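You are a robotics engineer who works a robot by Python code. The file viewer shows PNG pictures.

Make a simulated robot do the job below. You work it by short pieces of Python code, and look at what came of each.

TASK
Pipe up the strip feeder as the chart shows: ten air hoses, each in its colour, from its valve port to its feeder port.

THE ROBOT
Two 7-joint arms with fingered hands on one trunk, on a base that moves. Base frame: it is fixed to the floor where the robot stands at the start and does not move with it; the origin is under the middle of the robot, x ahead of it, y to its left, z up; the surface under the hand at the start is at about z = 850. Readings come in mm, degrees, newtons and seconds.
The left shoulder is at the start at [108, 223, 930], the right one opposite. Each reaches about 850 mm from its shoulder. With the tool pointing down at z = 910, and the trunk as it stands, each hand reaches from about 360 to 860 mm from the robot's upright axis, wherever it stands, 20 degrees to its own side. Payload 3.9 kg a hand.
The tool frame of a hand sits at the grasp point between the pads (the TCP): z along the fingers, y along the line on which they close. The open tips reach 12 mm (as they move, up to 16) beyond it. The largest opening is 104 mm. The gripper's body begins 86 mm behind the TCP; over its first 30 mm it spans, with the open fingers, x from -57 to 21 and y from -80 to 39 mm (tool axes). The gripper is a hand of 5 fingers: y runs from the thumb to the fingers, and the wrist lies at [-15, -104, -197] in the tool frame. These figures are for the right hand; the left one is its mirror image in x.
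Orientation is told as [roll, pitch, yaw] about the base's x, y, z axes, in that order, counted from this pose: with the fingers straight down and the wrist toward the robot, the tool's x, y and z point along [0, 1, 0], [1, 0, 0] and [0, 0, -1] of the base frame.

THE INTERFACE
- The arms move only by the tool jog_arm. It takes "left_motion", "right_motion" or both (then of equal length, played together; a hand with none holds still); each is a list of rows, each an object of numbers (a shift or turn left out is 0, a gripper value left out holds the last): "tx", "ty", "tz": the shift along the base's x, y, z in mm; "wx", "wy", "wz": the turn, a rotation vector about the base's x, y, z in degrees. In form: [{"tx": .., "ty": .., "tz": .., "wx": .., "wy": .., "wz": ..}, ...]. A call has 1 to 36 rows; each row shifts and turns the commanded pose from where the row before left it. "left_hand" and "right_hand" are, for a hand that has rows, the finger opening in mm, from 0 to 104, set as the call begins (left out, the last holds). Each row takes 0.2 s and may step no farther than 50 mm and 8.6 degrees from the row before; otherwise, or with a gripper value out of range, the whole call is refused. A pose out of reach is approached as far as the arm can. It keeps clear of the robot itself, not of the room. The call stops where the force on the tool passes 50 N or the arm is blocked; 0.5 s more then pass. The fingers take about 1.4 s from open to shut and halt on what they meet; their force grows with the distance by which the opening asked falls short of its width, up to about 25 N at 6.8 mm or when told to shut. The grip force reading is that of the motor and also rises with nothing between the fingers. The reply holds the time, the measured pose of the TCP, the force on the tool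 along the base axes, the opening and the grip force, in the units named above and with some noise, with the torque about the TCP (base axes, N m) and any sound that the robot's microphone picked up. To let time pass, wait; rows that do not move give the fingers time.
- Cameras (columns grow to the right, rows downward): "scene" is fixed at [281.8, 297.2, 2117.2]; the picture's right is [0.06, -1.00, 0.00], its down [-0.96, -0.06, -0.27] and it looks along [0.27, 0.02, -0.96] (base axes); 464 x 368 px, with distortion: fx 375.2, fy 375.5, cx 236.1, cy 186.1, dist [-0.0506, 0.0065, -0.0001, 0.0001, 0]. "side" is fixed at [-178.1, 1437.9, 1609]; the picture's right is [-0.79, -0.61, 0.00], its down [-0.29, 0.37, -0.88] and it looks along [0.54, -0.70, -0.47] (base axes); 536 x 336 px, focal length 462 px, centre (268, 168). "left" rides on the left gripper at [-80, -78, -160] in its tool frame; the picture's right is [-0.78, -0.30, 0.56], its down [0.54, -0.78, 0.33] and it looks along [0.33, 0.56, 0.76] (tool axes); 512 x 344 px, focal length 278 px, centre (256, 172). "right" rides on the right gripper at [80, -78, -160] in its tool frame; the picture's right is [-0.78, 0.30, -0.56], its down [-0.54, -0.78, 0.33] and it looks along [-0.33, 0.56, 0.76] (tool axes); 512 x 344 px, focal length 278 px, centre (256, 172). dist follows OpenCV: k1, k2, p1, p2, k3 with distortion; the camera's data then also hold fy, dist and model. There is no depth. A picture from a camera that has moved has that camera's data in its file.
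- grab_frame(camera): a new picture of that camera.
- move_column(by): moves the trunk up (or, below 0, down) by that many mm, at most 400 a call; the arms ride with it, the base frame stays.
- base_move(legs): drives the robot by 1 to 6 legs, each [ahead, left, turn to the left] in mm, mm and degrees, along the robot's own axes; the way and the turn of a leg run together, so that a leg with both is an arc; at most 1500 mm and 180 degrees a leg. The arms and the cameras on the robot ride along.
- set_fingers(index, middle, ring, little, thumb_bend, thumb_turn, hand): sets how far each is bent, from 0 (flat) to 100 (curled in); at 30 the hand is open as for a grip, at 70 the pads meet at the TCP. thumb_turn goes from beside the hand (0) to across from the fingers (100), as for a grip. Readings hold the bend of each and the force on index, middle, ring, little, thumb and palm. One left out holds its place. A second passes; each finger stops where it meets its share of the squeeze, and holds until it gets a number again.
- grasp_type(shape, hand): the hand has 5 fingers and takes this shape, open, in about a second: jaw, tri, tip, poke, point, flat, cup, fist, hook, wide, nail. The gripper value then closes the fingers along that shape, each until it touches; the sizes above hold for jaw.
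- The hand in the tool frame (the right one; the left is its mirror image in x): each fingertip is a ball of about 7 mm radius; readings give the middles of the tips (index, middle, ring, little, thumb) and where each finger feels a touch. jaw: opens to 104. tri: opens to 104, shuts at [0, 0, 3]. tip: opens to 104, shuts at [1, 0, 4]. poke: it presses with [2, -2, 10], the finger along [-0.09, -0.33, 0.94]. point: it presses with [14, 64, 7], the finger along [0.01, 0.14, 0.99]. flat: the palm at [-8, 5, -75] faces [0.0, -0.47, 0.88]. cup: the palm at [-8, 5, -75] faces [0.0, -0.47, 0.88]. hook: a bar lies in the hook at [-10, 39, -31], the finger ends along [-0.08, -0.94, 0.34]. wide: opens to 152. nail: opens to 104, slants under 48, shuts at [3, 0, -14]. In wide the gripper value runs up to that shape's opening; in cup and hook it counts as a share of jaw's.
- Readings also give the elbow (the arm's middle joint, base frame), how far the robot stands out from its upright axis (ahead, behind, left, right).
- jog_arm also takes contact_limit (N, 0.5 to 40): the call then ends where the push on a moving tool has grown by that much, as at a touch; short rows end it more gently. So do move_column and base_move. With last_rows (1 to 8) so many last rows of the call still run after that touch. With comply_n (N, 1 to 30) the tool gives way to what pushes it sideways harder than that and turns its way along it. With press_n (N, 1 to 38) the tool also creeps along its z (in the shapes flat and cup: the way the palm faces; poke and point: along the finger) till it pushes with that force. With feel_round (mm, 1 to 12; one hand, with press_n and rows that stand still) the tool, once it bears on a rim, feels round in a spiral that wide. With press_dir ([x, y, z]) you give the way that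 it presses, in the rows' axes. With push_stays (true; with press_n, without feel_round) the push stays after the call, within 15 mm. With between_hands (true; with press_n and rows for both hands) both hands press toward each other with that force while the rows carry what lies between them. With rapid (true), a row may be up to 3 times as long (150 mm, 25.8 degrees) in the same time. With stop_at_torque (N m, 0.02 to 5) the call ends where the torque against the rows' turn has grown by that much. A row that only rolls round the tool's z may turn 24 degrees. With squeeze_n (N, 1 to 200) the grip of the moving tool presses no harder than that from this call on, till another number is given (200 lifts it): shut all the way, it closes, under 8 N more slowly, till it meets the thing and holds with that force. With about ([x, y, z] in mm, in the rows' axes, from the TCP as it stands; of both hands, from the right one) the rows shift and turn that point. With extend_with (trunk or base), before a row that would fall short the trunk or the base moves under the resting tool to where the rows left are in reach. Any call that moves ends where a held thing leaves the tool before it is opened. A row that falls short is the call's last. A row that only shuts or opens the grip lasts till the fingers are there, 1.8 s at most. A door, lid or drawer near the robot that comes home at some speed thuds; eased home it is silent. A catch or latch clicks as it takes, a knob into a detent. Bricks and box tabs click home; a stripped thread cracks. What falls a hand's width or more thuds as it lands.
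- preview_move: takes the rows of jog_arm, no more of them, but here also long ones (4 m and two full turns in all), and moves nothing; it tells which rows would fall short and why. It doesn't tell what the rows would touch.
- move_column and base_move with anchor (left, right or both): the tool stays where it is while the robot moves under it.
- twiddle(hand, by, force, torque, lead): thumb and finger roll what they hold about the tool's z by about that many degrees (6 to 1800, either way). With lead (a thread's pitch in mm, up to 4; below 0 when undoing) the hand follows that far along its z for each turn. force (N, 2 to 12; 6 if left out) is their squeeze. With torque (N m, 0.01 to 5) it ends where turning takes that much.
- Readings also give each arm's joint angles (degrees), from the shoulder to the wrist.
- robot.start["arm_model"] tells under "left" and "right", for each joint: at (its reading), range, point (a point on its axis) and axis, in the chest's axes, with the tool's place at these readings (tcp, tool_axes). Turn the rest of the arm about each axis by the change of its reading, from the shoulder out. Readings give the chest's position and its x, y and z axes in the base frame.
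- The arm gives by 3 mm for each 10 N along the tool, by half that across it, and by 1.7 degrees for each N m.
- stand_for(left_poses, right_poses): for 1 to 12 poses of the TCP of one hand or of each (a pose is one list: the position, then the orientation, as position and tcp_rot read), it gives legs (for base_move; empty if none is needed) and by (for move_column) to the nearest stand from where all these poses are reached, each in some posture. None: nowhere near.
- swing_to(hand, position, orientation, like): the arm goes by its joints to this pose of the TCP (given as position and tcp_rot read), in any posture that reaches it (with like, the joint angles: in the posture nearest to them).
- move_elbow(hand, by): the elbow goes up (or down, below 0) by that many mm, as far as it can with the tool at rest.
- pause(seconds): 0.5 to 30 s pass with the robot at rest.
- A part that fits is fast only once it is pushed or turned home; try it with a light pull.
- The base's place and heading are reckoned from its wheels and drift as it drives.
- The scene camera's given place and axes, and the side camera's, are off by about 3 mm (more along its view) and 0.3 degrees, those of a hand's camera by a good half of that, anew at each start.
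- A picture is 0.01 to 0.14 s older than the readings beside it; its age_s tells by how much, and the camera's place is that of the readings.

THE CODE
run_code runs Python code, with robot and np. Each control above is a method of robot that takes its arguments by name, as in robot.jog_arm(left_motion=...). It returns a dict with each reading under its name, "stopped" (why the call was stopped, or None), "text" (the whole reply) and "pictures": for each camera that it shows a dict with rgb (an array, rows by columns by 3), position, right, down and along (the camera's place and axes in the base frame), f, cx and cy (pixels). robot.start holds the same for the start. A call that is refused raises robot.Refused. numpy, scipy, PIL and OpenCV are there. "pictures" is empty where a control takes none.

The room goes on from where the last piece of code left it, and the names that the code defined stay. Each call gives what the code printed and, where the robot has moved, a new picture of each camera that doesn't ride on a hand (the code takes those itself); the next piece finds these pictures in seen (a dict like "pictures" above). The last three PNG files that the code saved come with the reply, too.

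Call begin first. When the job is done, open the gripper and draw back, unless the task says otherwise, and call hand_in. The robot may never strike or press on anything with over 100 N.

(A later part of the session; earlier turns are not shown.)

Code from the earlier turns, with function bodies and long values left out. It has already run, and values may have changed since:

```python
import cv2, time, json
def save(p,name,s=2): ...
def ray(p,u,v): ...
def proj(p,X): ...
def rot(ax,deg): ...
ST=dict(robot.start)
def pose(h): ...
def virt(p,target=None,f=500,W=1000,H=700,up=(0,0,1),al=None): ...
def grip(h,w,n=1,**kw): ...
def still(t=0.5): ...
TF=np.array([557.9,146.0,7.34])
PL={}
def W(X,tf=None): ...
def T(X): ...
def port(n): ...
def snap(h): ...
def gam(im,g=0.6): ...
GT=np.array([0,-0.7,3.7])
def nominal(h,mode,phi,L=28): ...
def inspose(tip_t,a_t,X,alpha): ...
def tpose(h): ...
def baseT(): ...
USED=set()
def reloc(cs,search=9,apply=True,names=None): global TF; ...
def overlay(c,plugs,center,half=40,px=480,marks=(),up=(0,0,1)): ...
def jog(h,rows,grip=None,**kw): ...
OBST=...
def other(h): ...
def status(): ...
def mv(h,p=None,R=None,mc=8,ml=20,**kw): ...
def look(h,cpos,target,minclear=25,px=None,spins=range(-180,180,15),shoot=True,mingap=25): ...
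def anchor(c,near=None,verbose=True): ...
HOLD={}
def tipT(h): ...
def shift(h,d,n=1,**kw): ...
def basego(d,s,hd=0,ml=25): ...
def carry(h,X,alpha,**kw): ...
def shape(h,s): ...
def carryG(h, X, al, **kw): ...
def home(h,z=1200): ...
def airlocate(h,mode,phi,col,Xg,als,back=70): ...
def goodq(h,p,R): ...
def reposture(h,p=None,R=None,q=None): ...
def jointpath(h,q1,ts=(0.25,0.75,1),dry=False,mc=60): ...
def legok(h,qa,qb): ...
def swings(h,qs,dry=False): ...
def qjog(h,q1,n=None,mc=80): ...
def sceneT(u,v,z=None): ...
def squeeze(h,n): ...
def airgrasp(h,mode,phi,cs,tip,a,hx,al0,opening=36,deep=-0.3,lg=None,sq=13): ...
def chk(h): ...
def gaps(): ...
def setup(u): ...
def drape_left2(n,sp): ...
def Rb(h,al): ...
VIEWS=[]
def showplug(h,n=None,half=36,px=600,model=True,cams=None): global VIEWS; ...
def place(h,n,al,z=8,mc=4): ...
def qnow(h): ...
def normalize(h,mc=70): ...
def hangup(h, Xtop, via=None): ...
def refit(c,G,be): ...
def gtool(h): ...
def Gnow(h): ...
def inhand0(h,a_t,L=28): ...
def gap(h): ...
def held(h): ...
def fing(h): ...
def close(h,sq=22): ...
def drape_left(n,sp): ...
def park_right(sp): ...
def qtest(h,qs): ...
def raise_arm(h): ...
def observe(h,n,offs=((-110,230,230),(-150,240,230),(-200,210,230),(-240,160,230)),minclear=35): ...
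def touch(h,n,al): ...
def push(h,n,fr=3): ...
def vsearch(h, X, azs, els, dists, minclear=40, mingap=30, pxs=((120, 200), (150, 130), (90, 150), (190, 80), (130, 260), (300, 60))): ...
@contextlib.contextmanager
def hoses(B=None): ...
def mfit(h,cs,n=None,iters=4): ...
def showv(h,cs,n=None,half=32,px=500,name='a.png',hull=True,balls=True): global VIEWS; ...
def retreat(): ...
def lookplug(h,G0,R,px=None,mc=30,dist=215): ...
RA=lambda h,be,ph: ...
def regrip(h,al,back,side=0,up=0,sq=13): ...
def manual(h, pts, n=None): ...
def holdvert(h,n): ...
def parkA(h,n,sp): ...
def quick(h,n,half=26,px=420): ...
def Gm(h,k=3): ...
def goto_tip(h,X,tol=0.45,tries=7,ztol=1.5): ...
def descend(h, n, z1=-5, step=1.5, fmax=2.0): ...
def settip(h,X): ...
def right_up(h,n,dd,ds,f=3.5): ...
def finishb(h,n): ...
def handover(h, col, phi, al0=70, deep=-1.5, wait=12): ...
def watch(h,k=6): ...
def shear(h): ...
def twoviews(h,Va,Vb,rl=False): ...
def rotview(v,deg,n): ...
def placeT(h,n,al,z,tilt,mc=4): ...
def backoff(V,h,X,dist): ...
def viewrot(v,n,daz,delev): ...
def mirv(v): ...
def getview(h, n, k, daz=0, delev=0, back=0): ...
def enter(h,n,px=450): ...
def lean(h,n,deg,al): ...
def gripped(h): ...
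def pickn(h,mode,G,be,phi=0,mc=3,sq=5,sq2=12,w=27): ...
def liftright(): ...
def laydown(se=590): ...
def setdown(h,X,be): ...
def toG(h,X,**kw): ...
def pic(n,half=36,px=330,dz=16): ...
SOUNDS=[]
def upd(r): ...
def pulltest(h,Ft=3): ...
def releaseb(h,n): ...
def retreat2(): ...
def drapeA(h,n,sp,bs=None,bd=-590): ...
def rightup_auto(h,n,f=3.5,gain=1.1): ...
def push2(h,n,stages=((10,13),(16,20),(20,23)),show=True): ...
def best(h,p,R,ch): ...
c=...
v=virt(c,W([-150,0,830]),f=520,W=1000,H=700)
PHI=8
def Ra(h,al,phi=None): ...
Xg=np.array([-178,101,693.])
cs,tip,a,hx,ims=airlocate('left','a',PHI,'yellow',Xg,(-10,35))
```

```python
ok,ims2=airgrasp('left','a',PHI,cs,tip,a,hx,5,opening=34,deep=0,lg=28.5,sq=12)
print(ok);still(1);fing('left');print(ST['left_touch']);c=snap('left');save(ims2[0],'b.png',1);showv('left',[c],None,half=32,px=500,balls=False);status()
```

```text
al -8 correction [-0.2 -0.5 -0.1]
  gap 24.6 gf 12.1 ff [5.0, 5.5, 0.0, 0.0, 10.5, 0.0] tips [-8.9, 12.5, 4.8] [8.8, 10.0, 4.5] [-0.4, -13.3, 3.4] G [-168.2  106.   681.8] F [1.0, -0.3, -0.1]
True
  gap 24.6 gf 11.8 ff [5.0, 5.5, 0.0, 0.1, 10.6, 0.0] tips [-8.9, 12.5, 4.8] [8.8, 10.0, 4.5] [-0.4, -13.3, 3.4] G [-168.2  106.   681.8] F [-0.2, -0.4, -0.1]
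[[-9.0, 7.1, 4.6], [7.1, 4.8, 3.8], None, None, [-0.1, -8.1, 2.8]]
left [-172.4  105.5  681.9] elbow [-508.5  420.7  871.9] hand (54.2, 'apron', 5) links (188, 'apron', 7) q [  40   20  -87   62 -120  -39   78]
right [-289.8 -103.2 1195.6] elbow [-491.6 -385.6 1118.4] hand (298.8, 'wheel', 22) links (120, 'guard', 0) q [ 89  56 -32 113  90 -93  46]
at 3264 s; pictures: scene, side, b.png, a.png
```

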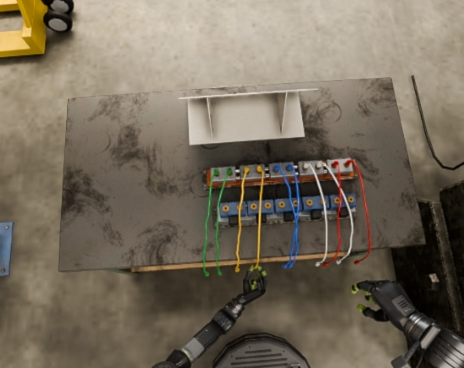

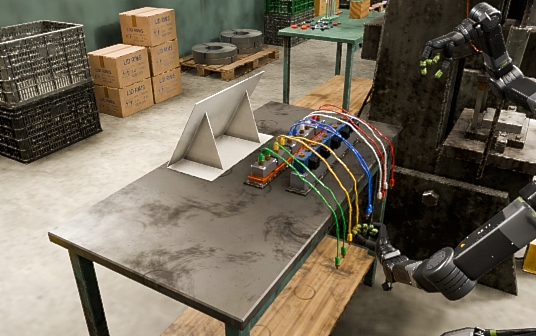

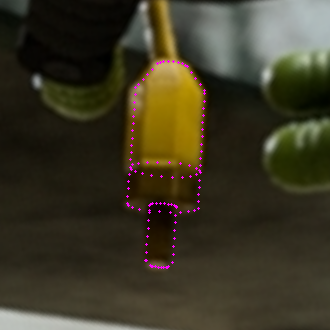

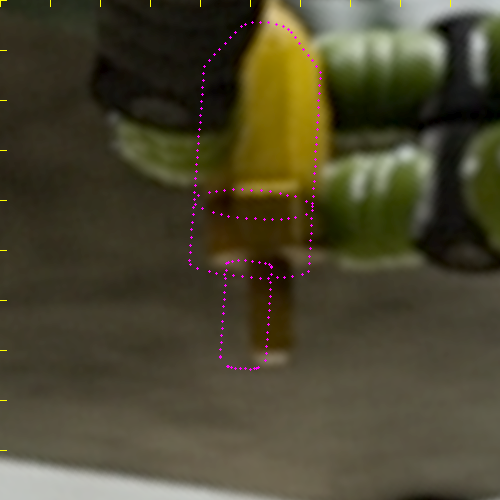

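```python
def tris(h):
    f=np.array(ST[h+'_fingertips']);return np.round(f[[0,1,4]],1).tolist(),[ST[h+'_finger forces'][i] for i in (0,1,4)]
h='left';n='6'
for X_ in ([-215,103,770],[-225,100,900],[-210,90,1040],[-150,65,1130],[-40,35,1170]):
    carryG(h,X_,0,step=20);chk(h);print(np.round(qnow(h)),tris(h))
save(gam(snap(h)['rgb']),'a.png',1.3)
```

```text
[ 28.  28. -66. 100. -54. -24.   4.] ([[-8.9, 12.5, 4.8], [8.8, 10.0, 4.5], [0.1, -13.2, 3.2]], [4.7, 6.0, 10.9])
[ 45.  34. -73. 121. -22. -43. -14.] ([[-8.8, 11.6, 4.3], [8.8, 10.0, 4.5], [0.1, -13.2, 3.2]], [4.6, 6.1, 10.7])
[ 67.  32. -69. 127.   5. -55. -22.] ([[-9.1, 11.2, 3.9], [8.8, 10.0, 4.5], [0.1, -13.2, 3.2]], [5.1, 5.7, 10.7])
[ 81.  25. -66. 113.  20. -53. -26.] ([[-9.1, 11.2, 3.9], [8.8, 10.0, 4.5], [-0.4, -13.5, 2.9]], [5.1, 5.6, 10.6])
[ 91.  15. -68.  84.  33. -39. -38.] ([[-9.1, 11.2, 3.9], [8.8, 10.0, 4.5], [-0.4, -13.5, 2.9]], [5.0, 5.6, 10.6])
at 3273 s; pictures: scene, side, a.png
```

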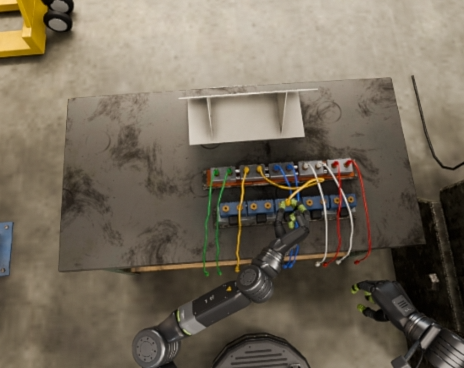

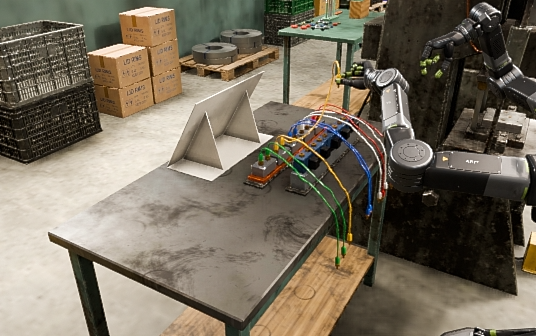

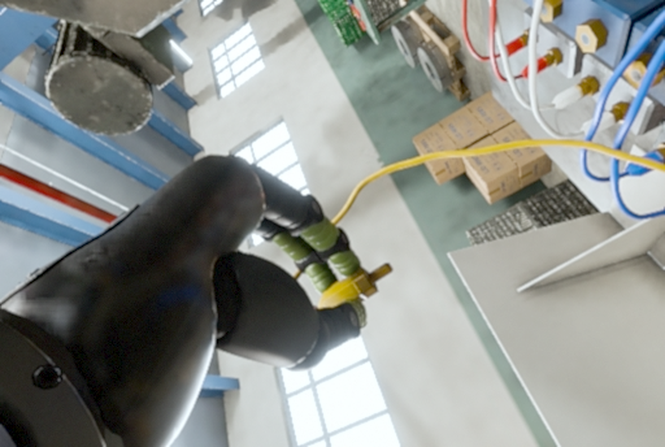

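```python
for X_ in ([50,25,1150],[55,22,1070],[0,22,1040]):
    carryG(h,X_,0,step=15);chk(h);print(np.round(qnow(h)),tris(h))
still(1);save(gam(snap(h)['rgb']),'a.png',1.3);save(seen['scene']['rgb'][125:285,210:400],'b.png',4) if False else None
sc=robot.grab_frame(camera='scene')['pictures']['scene'];sd=robot.grab_frame(camera='side')['pictures']['side']
def zooms():
    sc=robot.grab_frame(camera='scene')['pictures']['scene']['rgb'];sd=robot.grab_frame(camera='side')['pictures']['side']['rgb']
    save(np.hstack([sc[120:280,190:400],sd[70:230,230:420]]),'z.png',3.2)
zooms()
```

```text
[ 95.   5. -76.  53.  52. -20. -56.] ([[-7.6, 11.1, 3.8], [8.2, 9.0, 3.6], [0.4, -12.5, 3.1]], [3.9, 6.4, 10.4])
[ 86.   4. -74.  52.  42. -16. -53.] ([[-8.6, 12.4, 3.1], [10.3, 10.3, 3.8], [0.4, -12.5, 3.1]], [4.7, 5.5, 10.4])
[ 74.   8. -64.  72.  21. -27. -45.] ([[-8.6, 12.4, 3.1], [10.3, 10.3, 3.8], [0.4, -12.5, 3.1]], [4.7, 5.4, 10.2])
at 3280 s; pictures: scene, side, a.png, z.png
```

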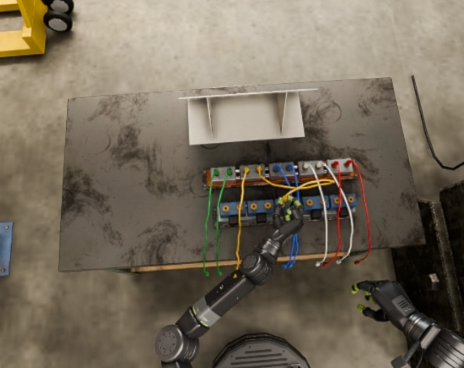

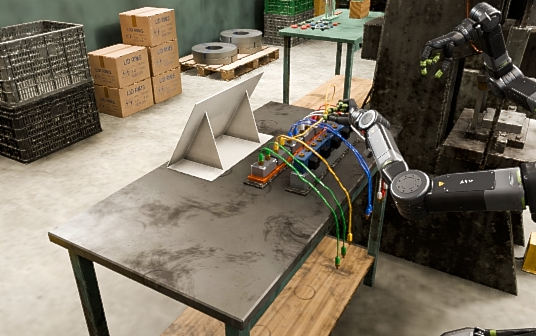

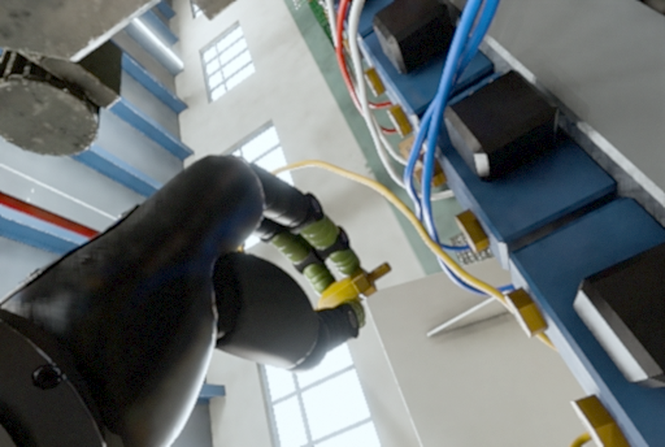

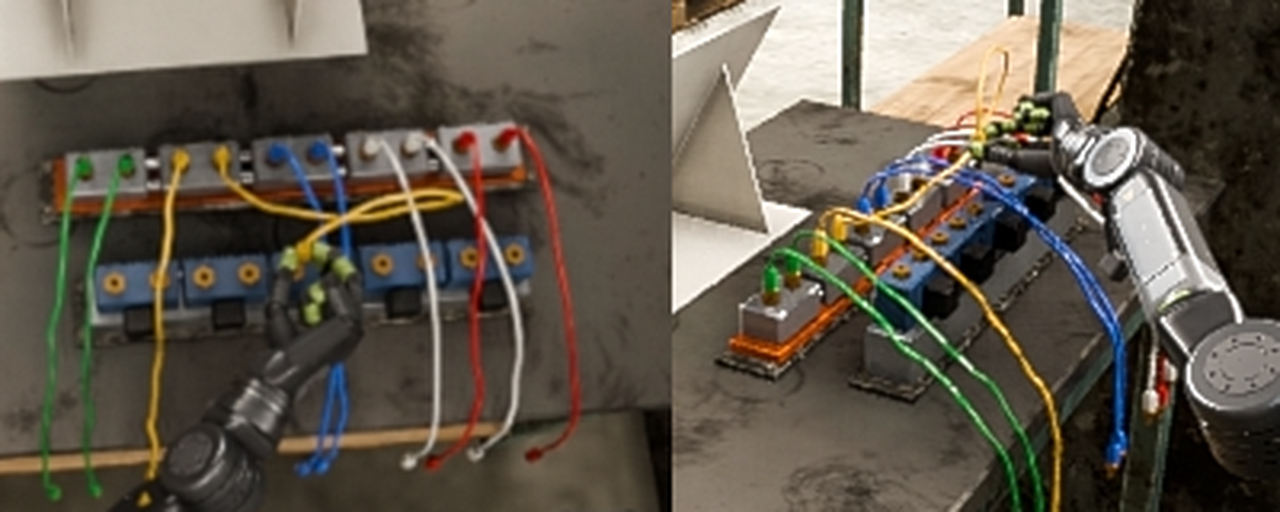

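```python
HOSEBOX={'h1':([-60,-310,851],[150,300,995]),'h2':([-200,-320,650],[-60,340,940]),'loop':([25,-190,951],[110,60,1160])}
carry(h,PL[n]+[0,0,15],0,step=10);chk(h)
with hoses(): Vv=vsearch('right',PL[n]+[0,0,15],(55,45,65),(25,32,40),(250,280,310),minclear=30)
mv('right',*Vv,step=25);still();status()
cs2=[snap('right'),snap('left')];reloc(cs2,search=11);cs2=[anchor(c) for c in cs2];showv(h,cs2,n,hull=False,balls=False,half=36,px=550)
```

```text
view right 280 45 25 (130, 260) -60 tcp [ -27.6  -35.1 1095.8] (38.6, 'loop', 14) 33 (111, 'h2', 4) [ 73.  24. -25.  54. 108. -65. -84.]
left [  -4.5   23.2 1017.7] elbow [-392.7  359.  1002.6] hand (38.2, 'valve', 0) links (143, 'sol', 7) q [ 71   8 -63  72  18 -25 -44]
right [ -26.9  -35.4 1095.1] elbow [-403.1 -238.8 1025.8] hand (104.0, 'valve', 5) links (156, 'sol', 7) q [ 72  23 -22  55 106 -66 -83]
reloc 6 shift [0.68, 0.82, 0.0] max err 0.0 med 0.0
  anchor right 6  [-0.0, 0.0, -0.0, -0.0, -0.0, -0.0] rms 0.00
  anchor left none
at 3285 s; pictures: scene, side, a.png
```

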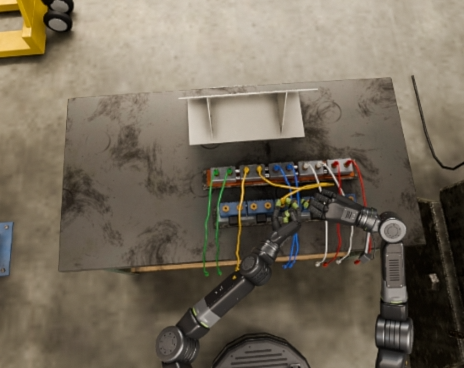

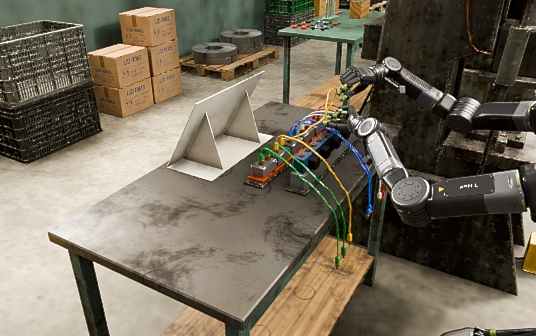

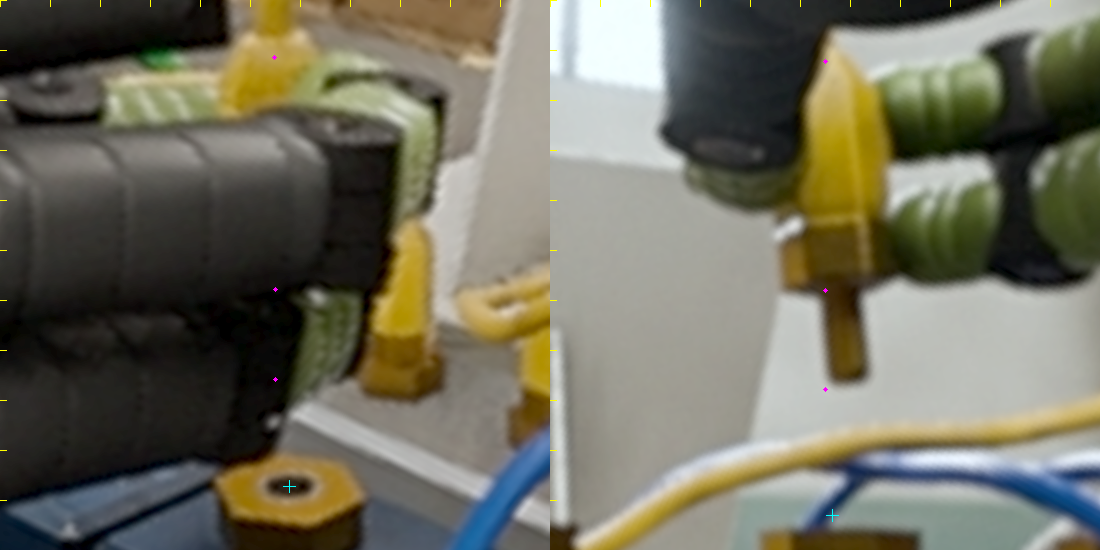

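```python
HOSEBOX={'h1':([-60,-310,851],[150,300,995]),'h2':([-130,-320,650],[-60,340,950]),'h3':([-200,-320,650],[-130,340,890]),'loop':([25,-190,951],[110,60,1160])}
with hoses(): Vv=vsearch('right',PL[n]+[0,0,10],(48,40,56),(7,10,4),(250,280,310),minclear=28,pxs=((120,200),(150,130),(90,150),(190,80),(130,260),(300,60),(60,220)))
mv('right',*Vv,step=25);still();status()
cs2=[snap('right'),snap('left')];showv(h,cs2,n,hull=False,balls=False,half=36,px=550)
```

```text
view right 250 48 7 (60, 220) -75 tcp [ -23.1  -57.5 1093. ] (32.9, 'loop', 5) 34 (63, 'h2', 7) [  59.   19.   -8.   59.  116.  -62. -118.]
left [  -5.2   22.6 1017.6] elbow [-391.6  356.2 1003.2] hand (38.1, 'valve', 0) links (143, 'sol', 7) q [ 71   9 -63  72  18 -25 -44]
right [ -23.2  -56.8 1091.6] elbow [-423.1 -226.4  965.3] hand (89.7, 'sol', 22) links (110, 'sol', 7) q [  59   20   -8   60  116  -62 -118]
at 3287 s; pictures: scene, side, a.png
```

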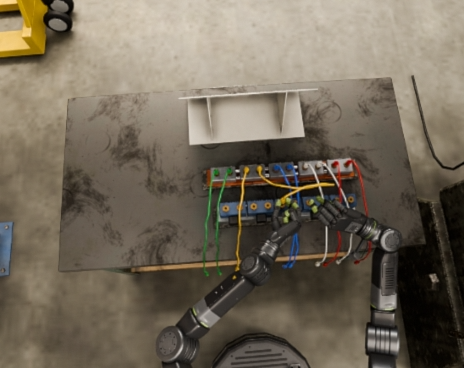

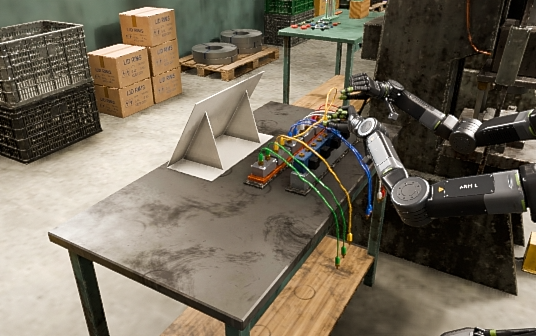

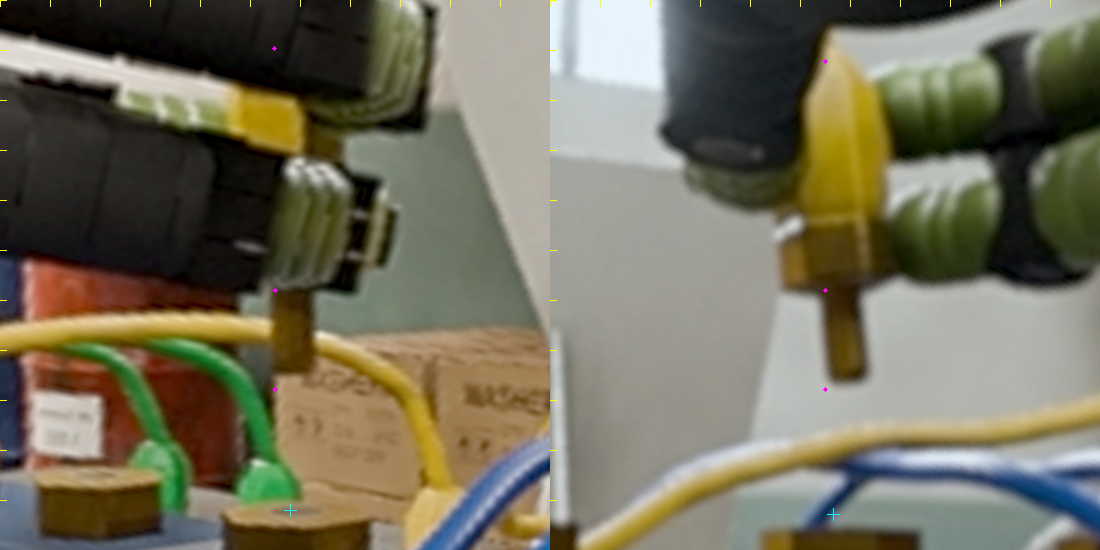

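```python
def nutfix(n,nuts):
    # shift each shown view so that the model port lies on the marked middle of the nut's top
    px=VIEWS[0]['rgb'].shape[1]
    for U,V in nuts:
        k=int(U//px);uv=proj(VIEWS[k],port(n))[0];VIEWS[k]['cx']+=U-k*px-uv[0];VIEWS[k]['cy']+=V-uv[1]
def show2(h,n,half=30,px=500):
    global VIEWS
    still();cs=[snap(other(h)),snap(h)];p,R=pose(h);tip=p+R@HOLD[h][0];a=R@HOLD[h][1];VIEWS=[];ims=[]
    for c in cs:
        v=overlay(c,[],port(n)+[0,0,18],half=half,px=px,marks=[port(n)]);im=gam(v['ov'],0.65).copy()
        for X in (tip,tip-13*a,tip-44.6*a): cv2.circle(im,tuple(int(round(z)) for z in proj(v,X)[0]),2,(255,0,255),-1)
        for t in range(0,px,50):
            cv2.line(im,(t,0),(t,6),(255,255,0),1);cv2.line(im,(0,t),(6,t),(255,255,0),1);cv2.line(im,(t,px-7),(t,px-1),(255,255,0),1)
        VIEWS.append(v);ims.append(im)
    save(np.hstack(ims),'a.png',1);print('  tip',tipT(h)-PL[n],'G',Gnow(h)-PL[n],'F',ST[h+'_force'],tris(h))
nutfix(n,[(296,515),(840,540)])
manual(h,[(0,294,372),(None,283,110),(0,849,380),(None,830,60)],n)
place(h,n,0,z=5,mc=2);show2(h,n)
```

```text
tip [-1.3 -0.8 19.7] tilt d -0.2 s -3.5 | phi 7.6 L 27.5 off [0.1 0.7 0.5] res [-0.4, -1.9, -0.0, 0.3, 2.0, -0.0]
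  centred [ 0.4 -0.1  3.2] 0
  tip [ 0.3 -0.1  3.1] G [-0.2  0.5 30.6] F [0.0, -0.7, -0.6] ([[-8.6, 12.4, 3.1], [10.3, 10.3, 3.8], [1.2, -13.3, 3.2]], [4.2, 6.1, 10.6])
at 3289 s; pictures: scene, side, a.png
```

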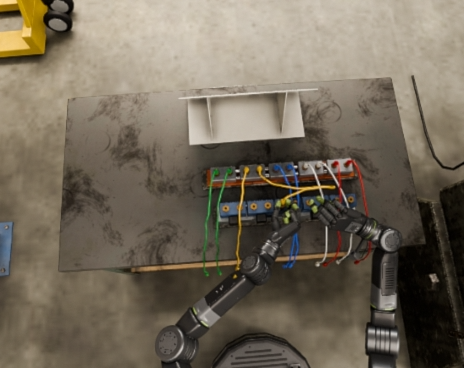

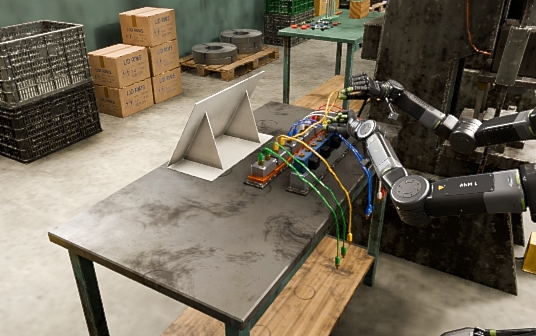

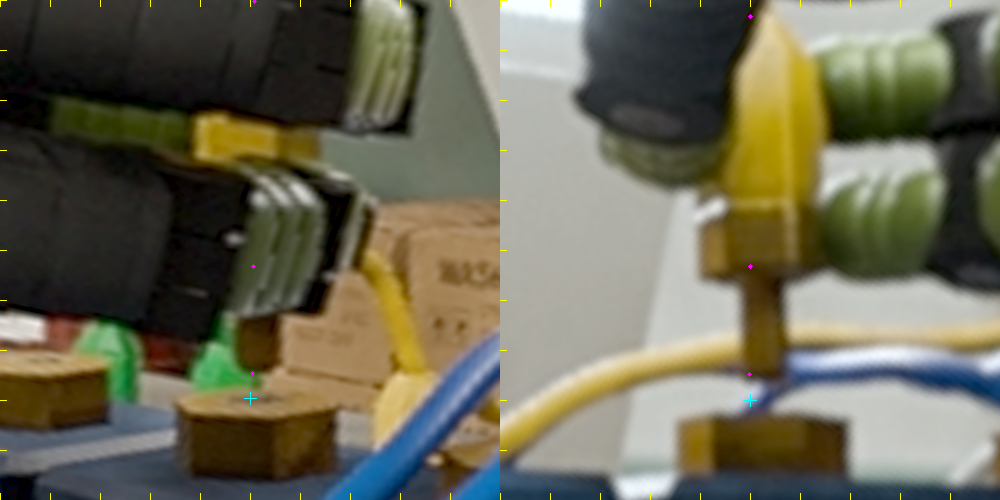

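```python
settip(h,PL[n]+[0,-0.2,4.5])
r=shift(h,[0,0,-11],11,contact_limit=2.5);print(r['stopped'] is not None);show2(h,n,px=420)
```

```text
True
  tip [-1.1 -1.5  0.3] G [-1.5  0.6 24.9] F [-0.4, 0.7, -0.2] ([[-9.5, 11.0, 4.0], [8.9, 8.6, 4.2], [-0.9, -14.3, 2.4]], [3.7, 6.4, 10.7])
at 3292 s; pictures: scene, side, a.png
```

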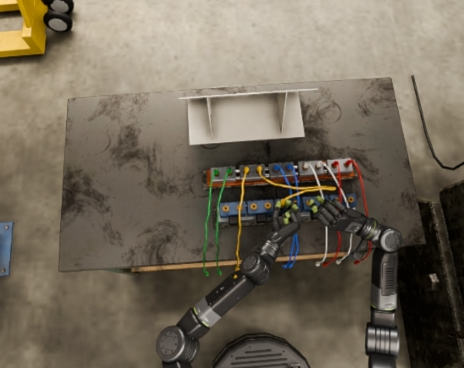

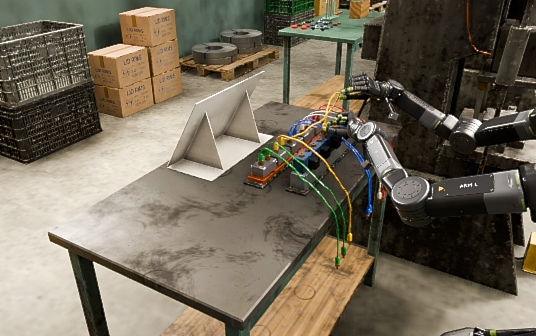

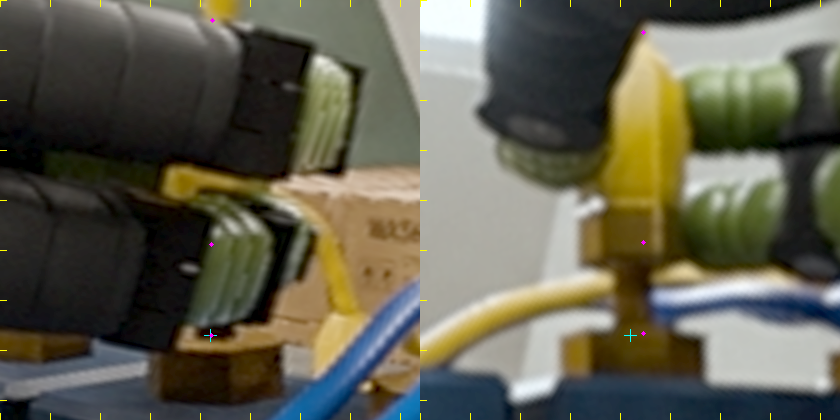

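```python
def gripped(h):
    ff=ST[h+'_finger forces'];return 16<gap(h)<34 and ff[0]+ff[1]>1.5 and ff[4]>1.5 and (ST[h+'_shape']=='tri' or abs(shear(h)[0])<11)
def push3(h,n,stages=((10,14),(16,20),(21,24))):
    k0=len(SOUNDS);sq=0;snapd=lambda: any('snap' in s[1] for s in SOUNDS[k0:])
    for f,s in stages:
        e=tipT(h)-PL[n]
        if snapd() or not gripped(h) or e[2]<-18 or np.linalg.norm(e[:2])>4.5: break
        if s!=sq: squeeze(h,s);sq=s
        if snapd(): break
        r=jog(h,[{}]*6,press_n=f,press_dir=[0,0,-1]);print('  press',f,tipT(h)-PL[n],ST[h+'_force'],tris(h))
    print('  ',[s[1] for s in SOUNDS[k0:]]);show2(h,n,px=400);return snapd()
settip(h,PL[n]+[0,0,-3.3]);print(push3(h,n))
```

```text
press 10 [-0.3  0.1 -8.1] [-1.4, -0.8, 7.8] ([[-9.2, 11.6, 3.2], [8.3, 9.7, 4.2], [1.0, -14.0, 3.0]], [4.1, 9.4, 13.5])
  press 16 [  0.5  -0.6 -12.4] [-0.7, -0.6, 15.5] ([[-8.0, 10.3, 2.7], [10.0, 8.5, 4.0], [2.3, -12.5, 2.2]], [7.3, 10.7, 18.8])
   ['heard: snap']
  tip [  1.5   0.  -15.2] G [-0.   0.5 13.8] F [-1.1, -0.1, 12.1] ([[-9.0, 10.0, 3.6], [10.4, 9.7, 4.7], [-0.1, -13.8, 2.9]], [10.2, 11.6, 21.9])
True
at 3299 s; pictures: scene, side, a.png
```

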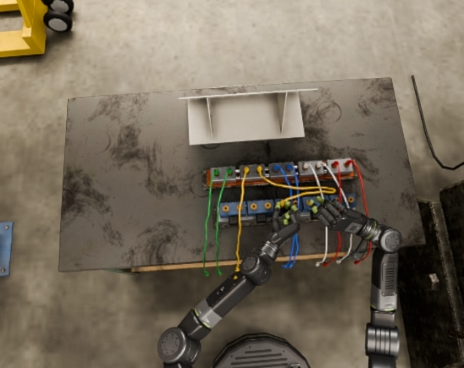

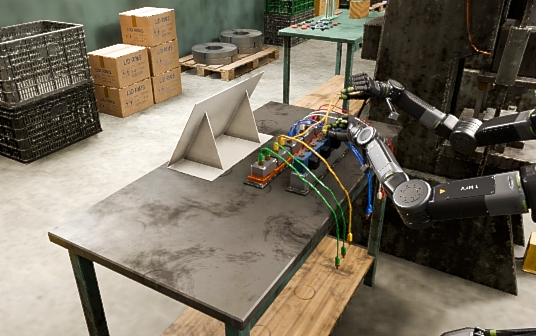

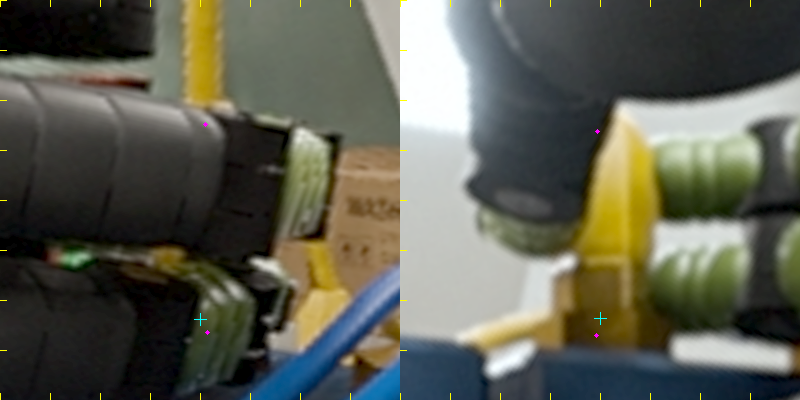

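```python
import inspect
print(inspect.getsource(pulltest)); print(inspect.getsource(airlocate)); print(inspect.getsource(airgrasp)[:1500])
h='left';n='6'
pulltest('left',4)
print(tipT(h)-PL[n], ST['left_force'])
```

```text
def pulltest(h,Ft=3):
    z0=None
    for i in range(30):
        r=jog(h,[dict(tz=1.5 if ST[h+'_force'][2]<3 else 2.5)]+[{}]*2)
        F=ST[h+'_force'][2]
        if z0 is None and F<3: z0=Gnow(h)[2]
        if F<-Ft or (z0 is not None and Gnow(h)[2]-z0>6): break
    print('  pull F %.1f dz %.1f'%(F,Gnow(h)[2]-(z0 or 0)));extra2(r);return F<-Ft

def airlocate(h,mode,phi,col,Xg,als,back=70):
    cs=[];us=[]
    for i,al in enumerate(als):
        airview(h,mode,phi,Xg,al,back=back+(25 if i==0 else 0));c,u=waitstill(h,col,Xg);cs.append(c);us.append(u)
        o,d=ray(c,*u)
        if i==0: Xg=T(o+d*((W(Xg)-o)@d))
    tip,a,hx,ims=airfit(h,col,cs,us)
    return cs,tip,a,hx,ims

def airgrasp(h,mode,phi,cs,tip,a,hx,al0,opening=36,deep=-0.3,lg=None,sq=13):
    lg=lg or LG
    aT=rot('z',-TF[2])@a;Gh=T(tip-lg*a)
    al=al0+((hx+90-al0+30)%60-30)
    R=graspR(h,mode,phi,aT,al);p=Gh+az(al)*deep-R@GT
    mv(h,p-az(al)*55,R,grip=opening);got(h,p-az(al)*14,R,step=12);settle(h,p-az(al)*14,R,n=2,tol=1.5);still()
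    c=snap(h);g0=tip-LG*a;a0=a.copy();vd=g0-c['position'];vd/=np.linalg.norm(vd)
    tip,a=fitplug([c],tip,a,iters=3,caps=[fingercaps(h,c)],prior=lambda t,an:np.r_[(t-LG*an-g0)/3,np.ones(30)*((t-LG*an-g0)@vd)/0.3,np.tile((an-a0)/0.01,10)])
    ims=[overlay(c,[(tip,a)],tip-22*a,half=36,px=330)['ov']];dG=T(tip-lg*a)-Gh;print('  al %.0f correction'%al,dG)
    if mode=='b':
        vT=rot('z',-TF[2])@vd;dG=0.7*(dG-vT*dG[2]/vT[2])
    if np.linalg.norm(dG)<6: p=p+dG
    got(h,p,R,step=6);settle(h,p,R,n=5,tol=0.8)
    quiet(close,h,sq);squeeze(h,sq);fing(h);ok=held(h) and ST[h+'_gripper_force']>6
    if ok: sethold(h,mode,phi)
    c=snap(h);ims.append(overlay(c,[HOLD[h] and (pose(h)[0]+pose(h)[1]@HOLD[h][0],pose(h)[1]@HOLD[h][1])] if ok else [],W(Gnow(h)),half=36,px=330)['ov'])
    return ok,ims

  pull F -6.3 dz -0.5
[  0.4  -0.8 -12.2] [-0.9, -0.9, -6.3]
at 3305 s; pictures: scene, side
```

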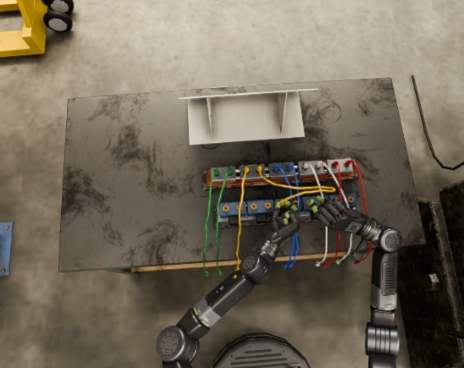

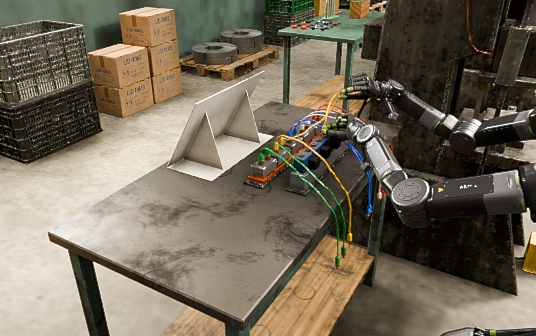

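```python
jog(h,[dict(tz=-1.5)]);grip(h,28);still()
print(ST['left_force'],tris(h));USED.add('6')
shift(h,[-30,0,3],5,contact_limit=3);print(ST['stopped'] if 'stopped' in ST else None, ST['left_force'])
shift(h,[-50,0,20],4,contact_limit=3)
cs=[snap('left'),snap('right')]
save(np.hstack([gam(c['rgb'],0.75) for c in cs]),'a.png',1.5)
zooms()
print(tpose('left')[0],tpose('right')[0],baseT())
```

```text
[0.2, 0.6, 0.5] ([[-8.4, 20.4, 2.7], [10.0, 21.4, 3.6], [-0.2, -21.9, 2.9]], [0.1, 0.1, 0.1])
None [0.3, -0.1, -0.2]
[ -83.8   22.6 1013.1] [ -23.5  -57.9 1092.8] [-722.9  102.4    0.4]
at 3312 s; pictures: scene, side, a.png, z.png
```

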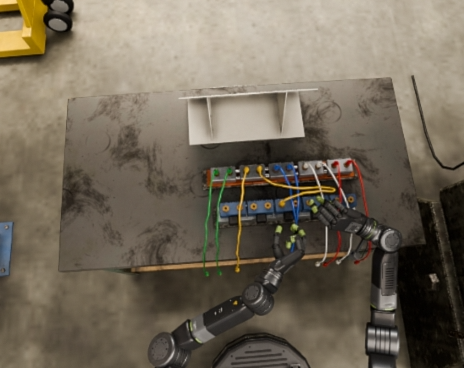

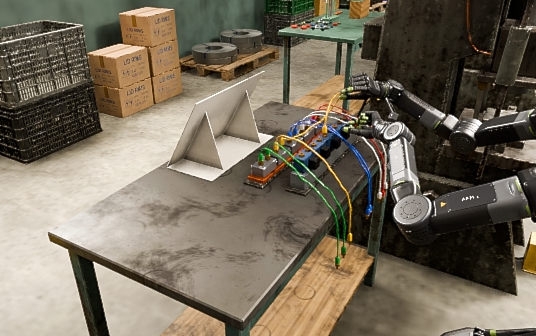

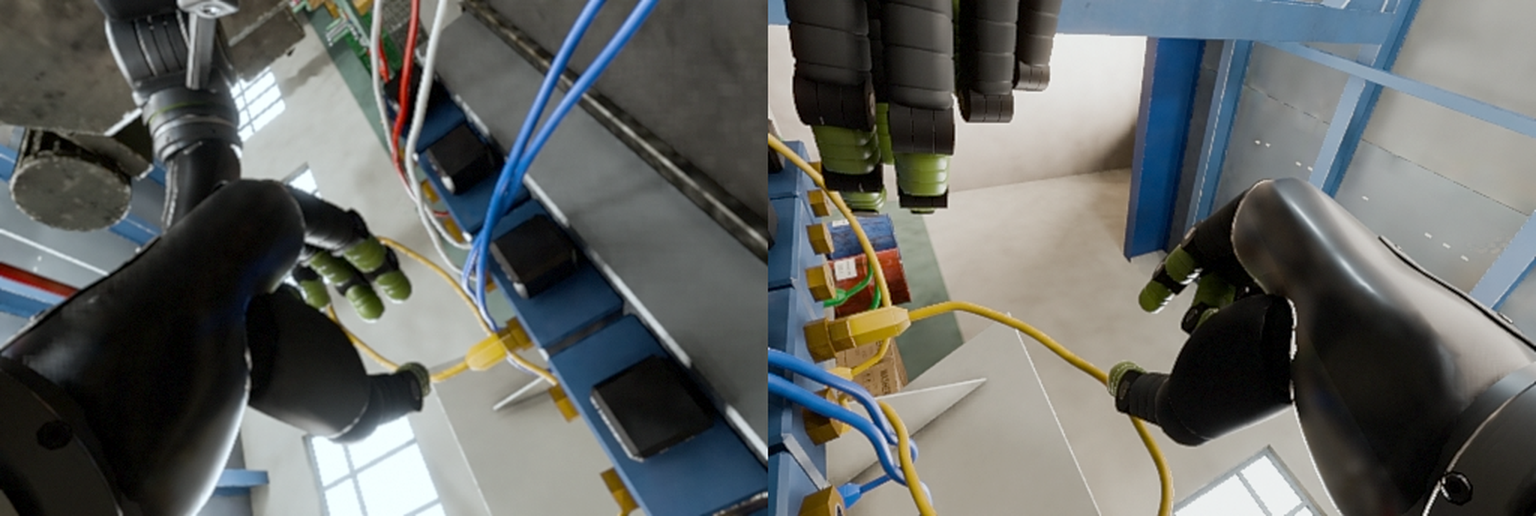

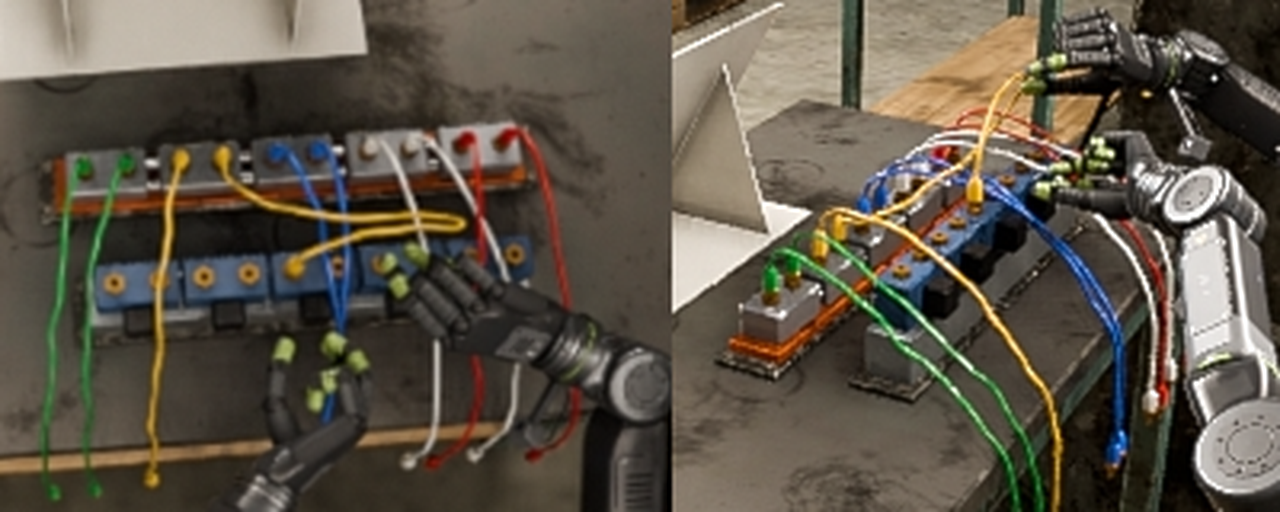

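```python
status()
```

```text
left [ -83.8   22.6 1013.1] elbow [-411.7  386.5  972. ] hand (50.8, 'sol', 0) links (200, 'table', 7) q [ 64  14 -62  93  11 -40 -42]
right [ -23.5  -57.9 1092.8] elbow [-421.4 -227.3  963.5] hand (91.1, 'sol', 22) links (111, 'sol', 7) q [  59   20   -8   60  116  -62 -118]
at 3312 s; pictures: none, as the robot has not moved
```

```python
mv('right',[-150,-120,1160],step=30)
mv('left',[-230,90,1080],step=30)
with hoses():
    c1=look('right',[-230,-110,1150],[-40,-25,960],px=(170,110))
    c2=look('left',[-250,120,1080],[-70,-20,930],px=(342,110))
save(np.hstack([gam(c['rgb'],0.75) for c in (c2,c1)]),'a.png',1.7)
zooms()
```

```text
look right spin -90 tcp [ -51.6 -112.4 1070.9] (56.3, 'loop', 14) 144 elbow [-411.1 -293.8 1079.6] (205, 'loop', 7)
look left spin 120 tcp [ -76.3   35.2 1053. ] (46.1, 'h1', 0) 43 elbow [-373.4  363.6 1062.3] (178, 'h3', 0)
at 3320 s; pictures: scene, side, a.png, z.png
```

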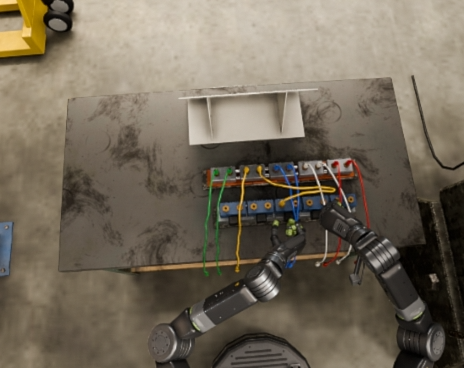

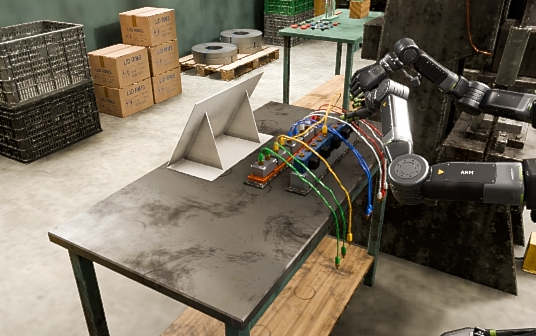

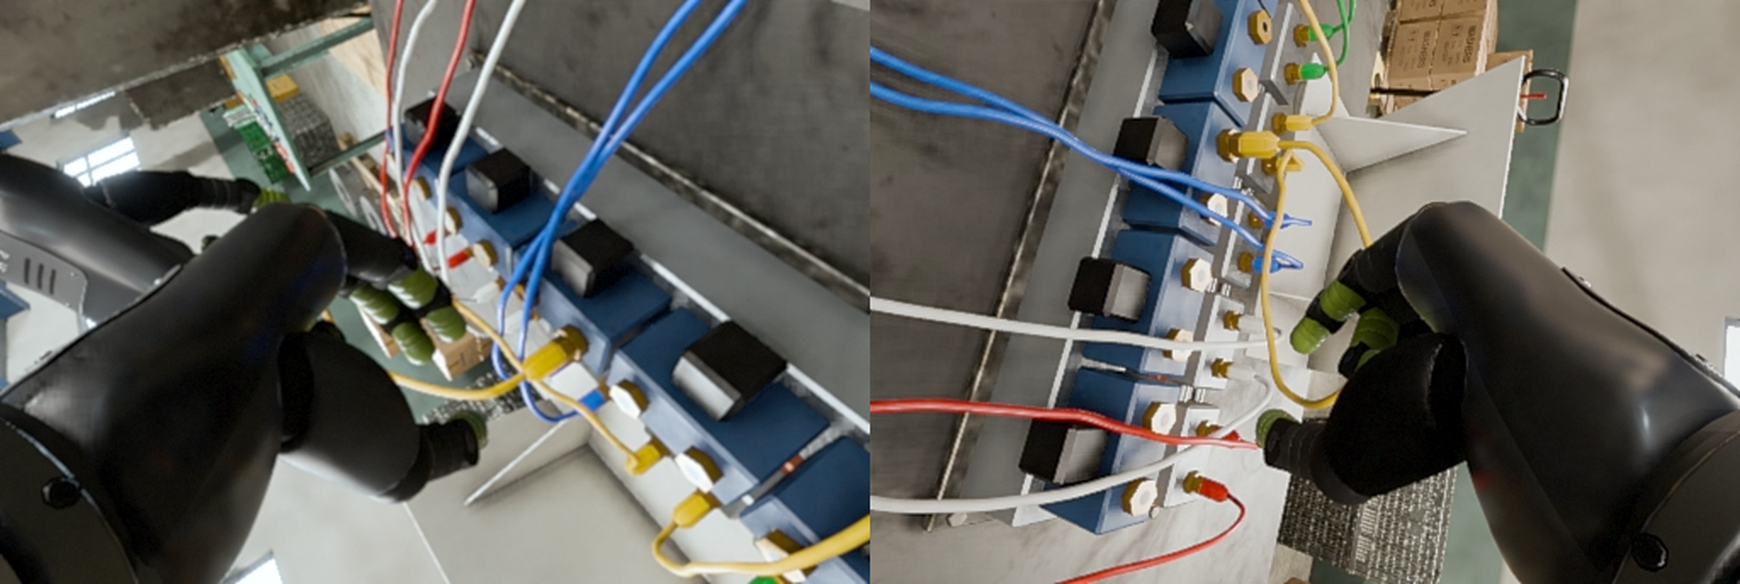

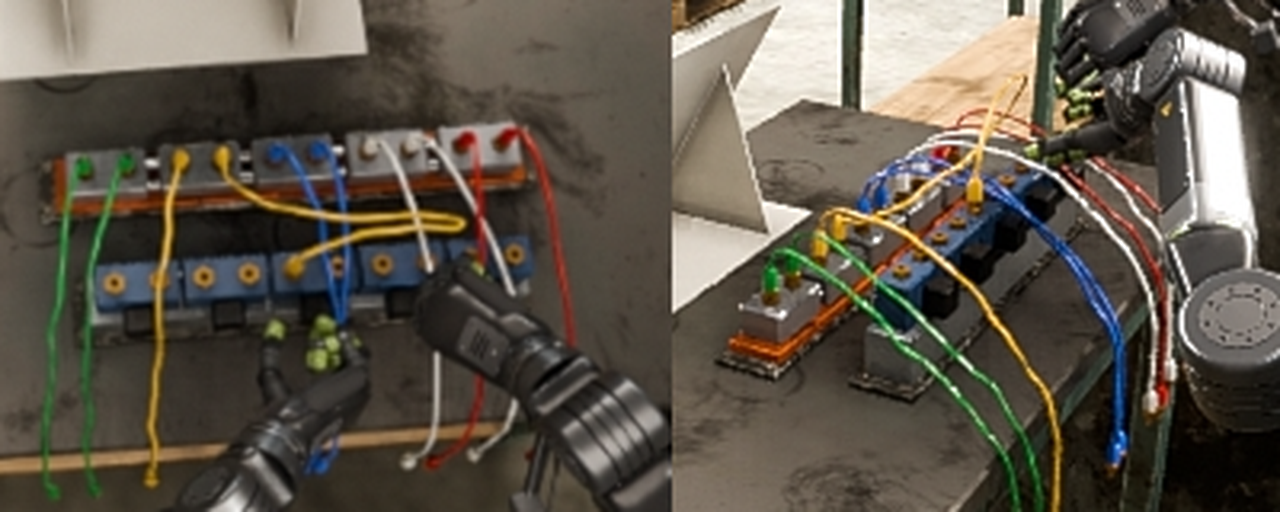

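```python
ims=[]
for c in (c2,c1):
    v=overlay(c,[],W([-50,-25,945]),half=95,px=800);ims.append(gam(v['ov'],0.7))
save(np.hstack(ims),'a.png',1)
```

```text
at 3320 s; pictures: a.png
```

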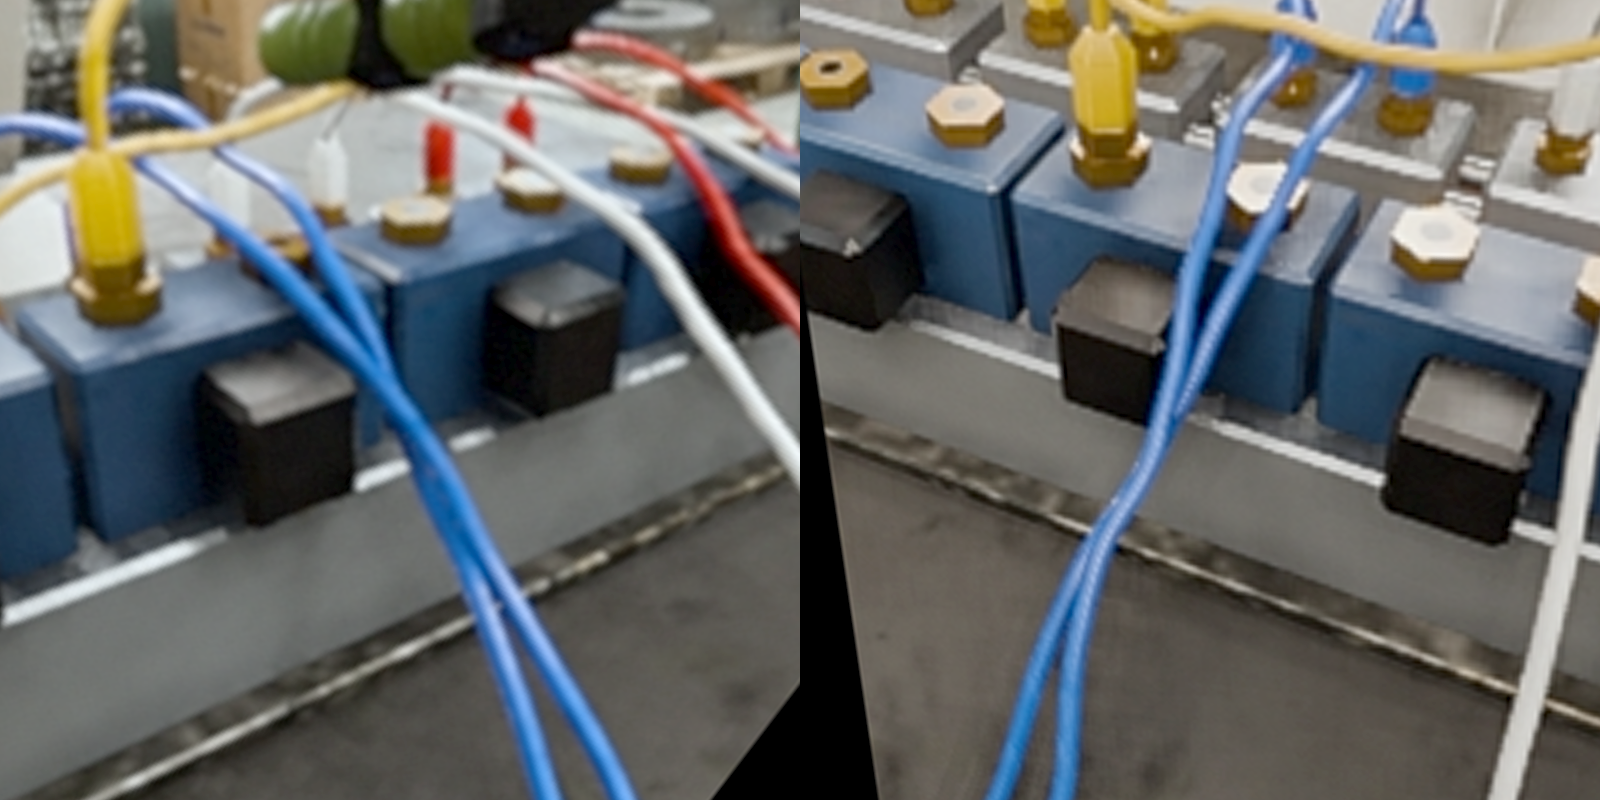

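```python
HOSEBOX['loop']=([15,-190,951],[130,90,1150])
mv('left',[-200,110,1090],step=30)
mv('right',[-190,-130,1120],step=30)
mv('right',[-290,-80,1130],step=30)
mv('left',[-270,170,1050],Ra('left',0,45),step=30)
basego(-720,260)
status()
```

```text
base [-723.5  257.9    0.2] up 168.0
left [-267.7  326.3 1050.8] elbow [-446.   672.5 1026.7] hand (222.6, 'table', 0) links (276, 'table', 0) q [ 69  38 -43 130  62 -78 -29]
right [-283.9   77.6 1131.2] elbow [-449.6 -191.7 1105.3] hand (271.0, 'sol', 0) links (314, 'guard', 0) q [ 86  46 -38 128  73 -99 -10]
at 3330 s; pictures: scene, side
```

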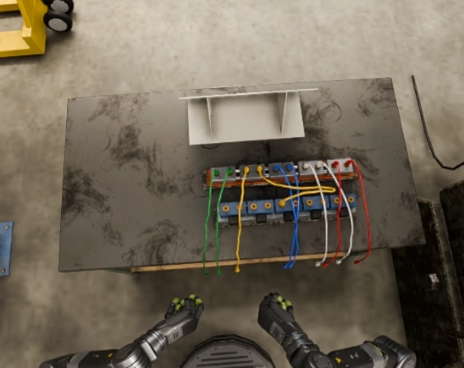

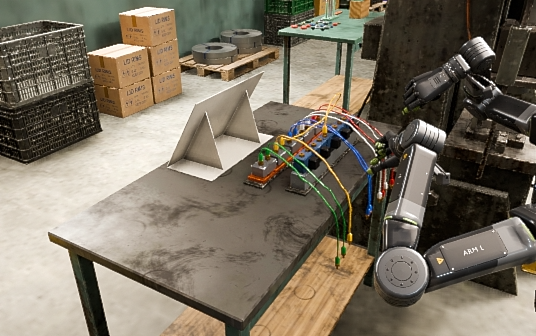

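```python
h='left'
mv('right',[-290,20,1130],step=30)
mv('left',[-280,195,850],Ra('left',0,20))
Xg=np.array([-175,171,705.])
cs,tip,a,hx,ims=airlocate('left','a',PHI,'yellow',Xg,(-10,35))
save(np.hstack(ims),'a.png',1)
save(np.hstack([gam(c['rgb'],0.75) for c in cs]),'b.png',1.3)
```

```text
left t 3334.7 p [263.8, 294.4, 737.9] rpy [82.3, -0.2, -92.5] F [0.4, -0.2, 0.3] w 29.8 gf 0.1 q [15.4, 17.7, -56.6, 95.4, -51.8, -8.2, -13.9] stop None
   err 4.4 mm 0.4 deg
  air G [-177.1  174.3  698.6] axis [-0.04, 0.01, -1.0] tri [0.3, 0.3] hex 26 (2.8)
at 3340 s; pictures: scene, side, a.png, b.png
```

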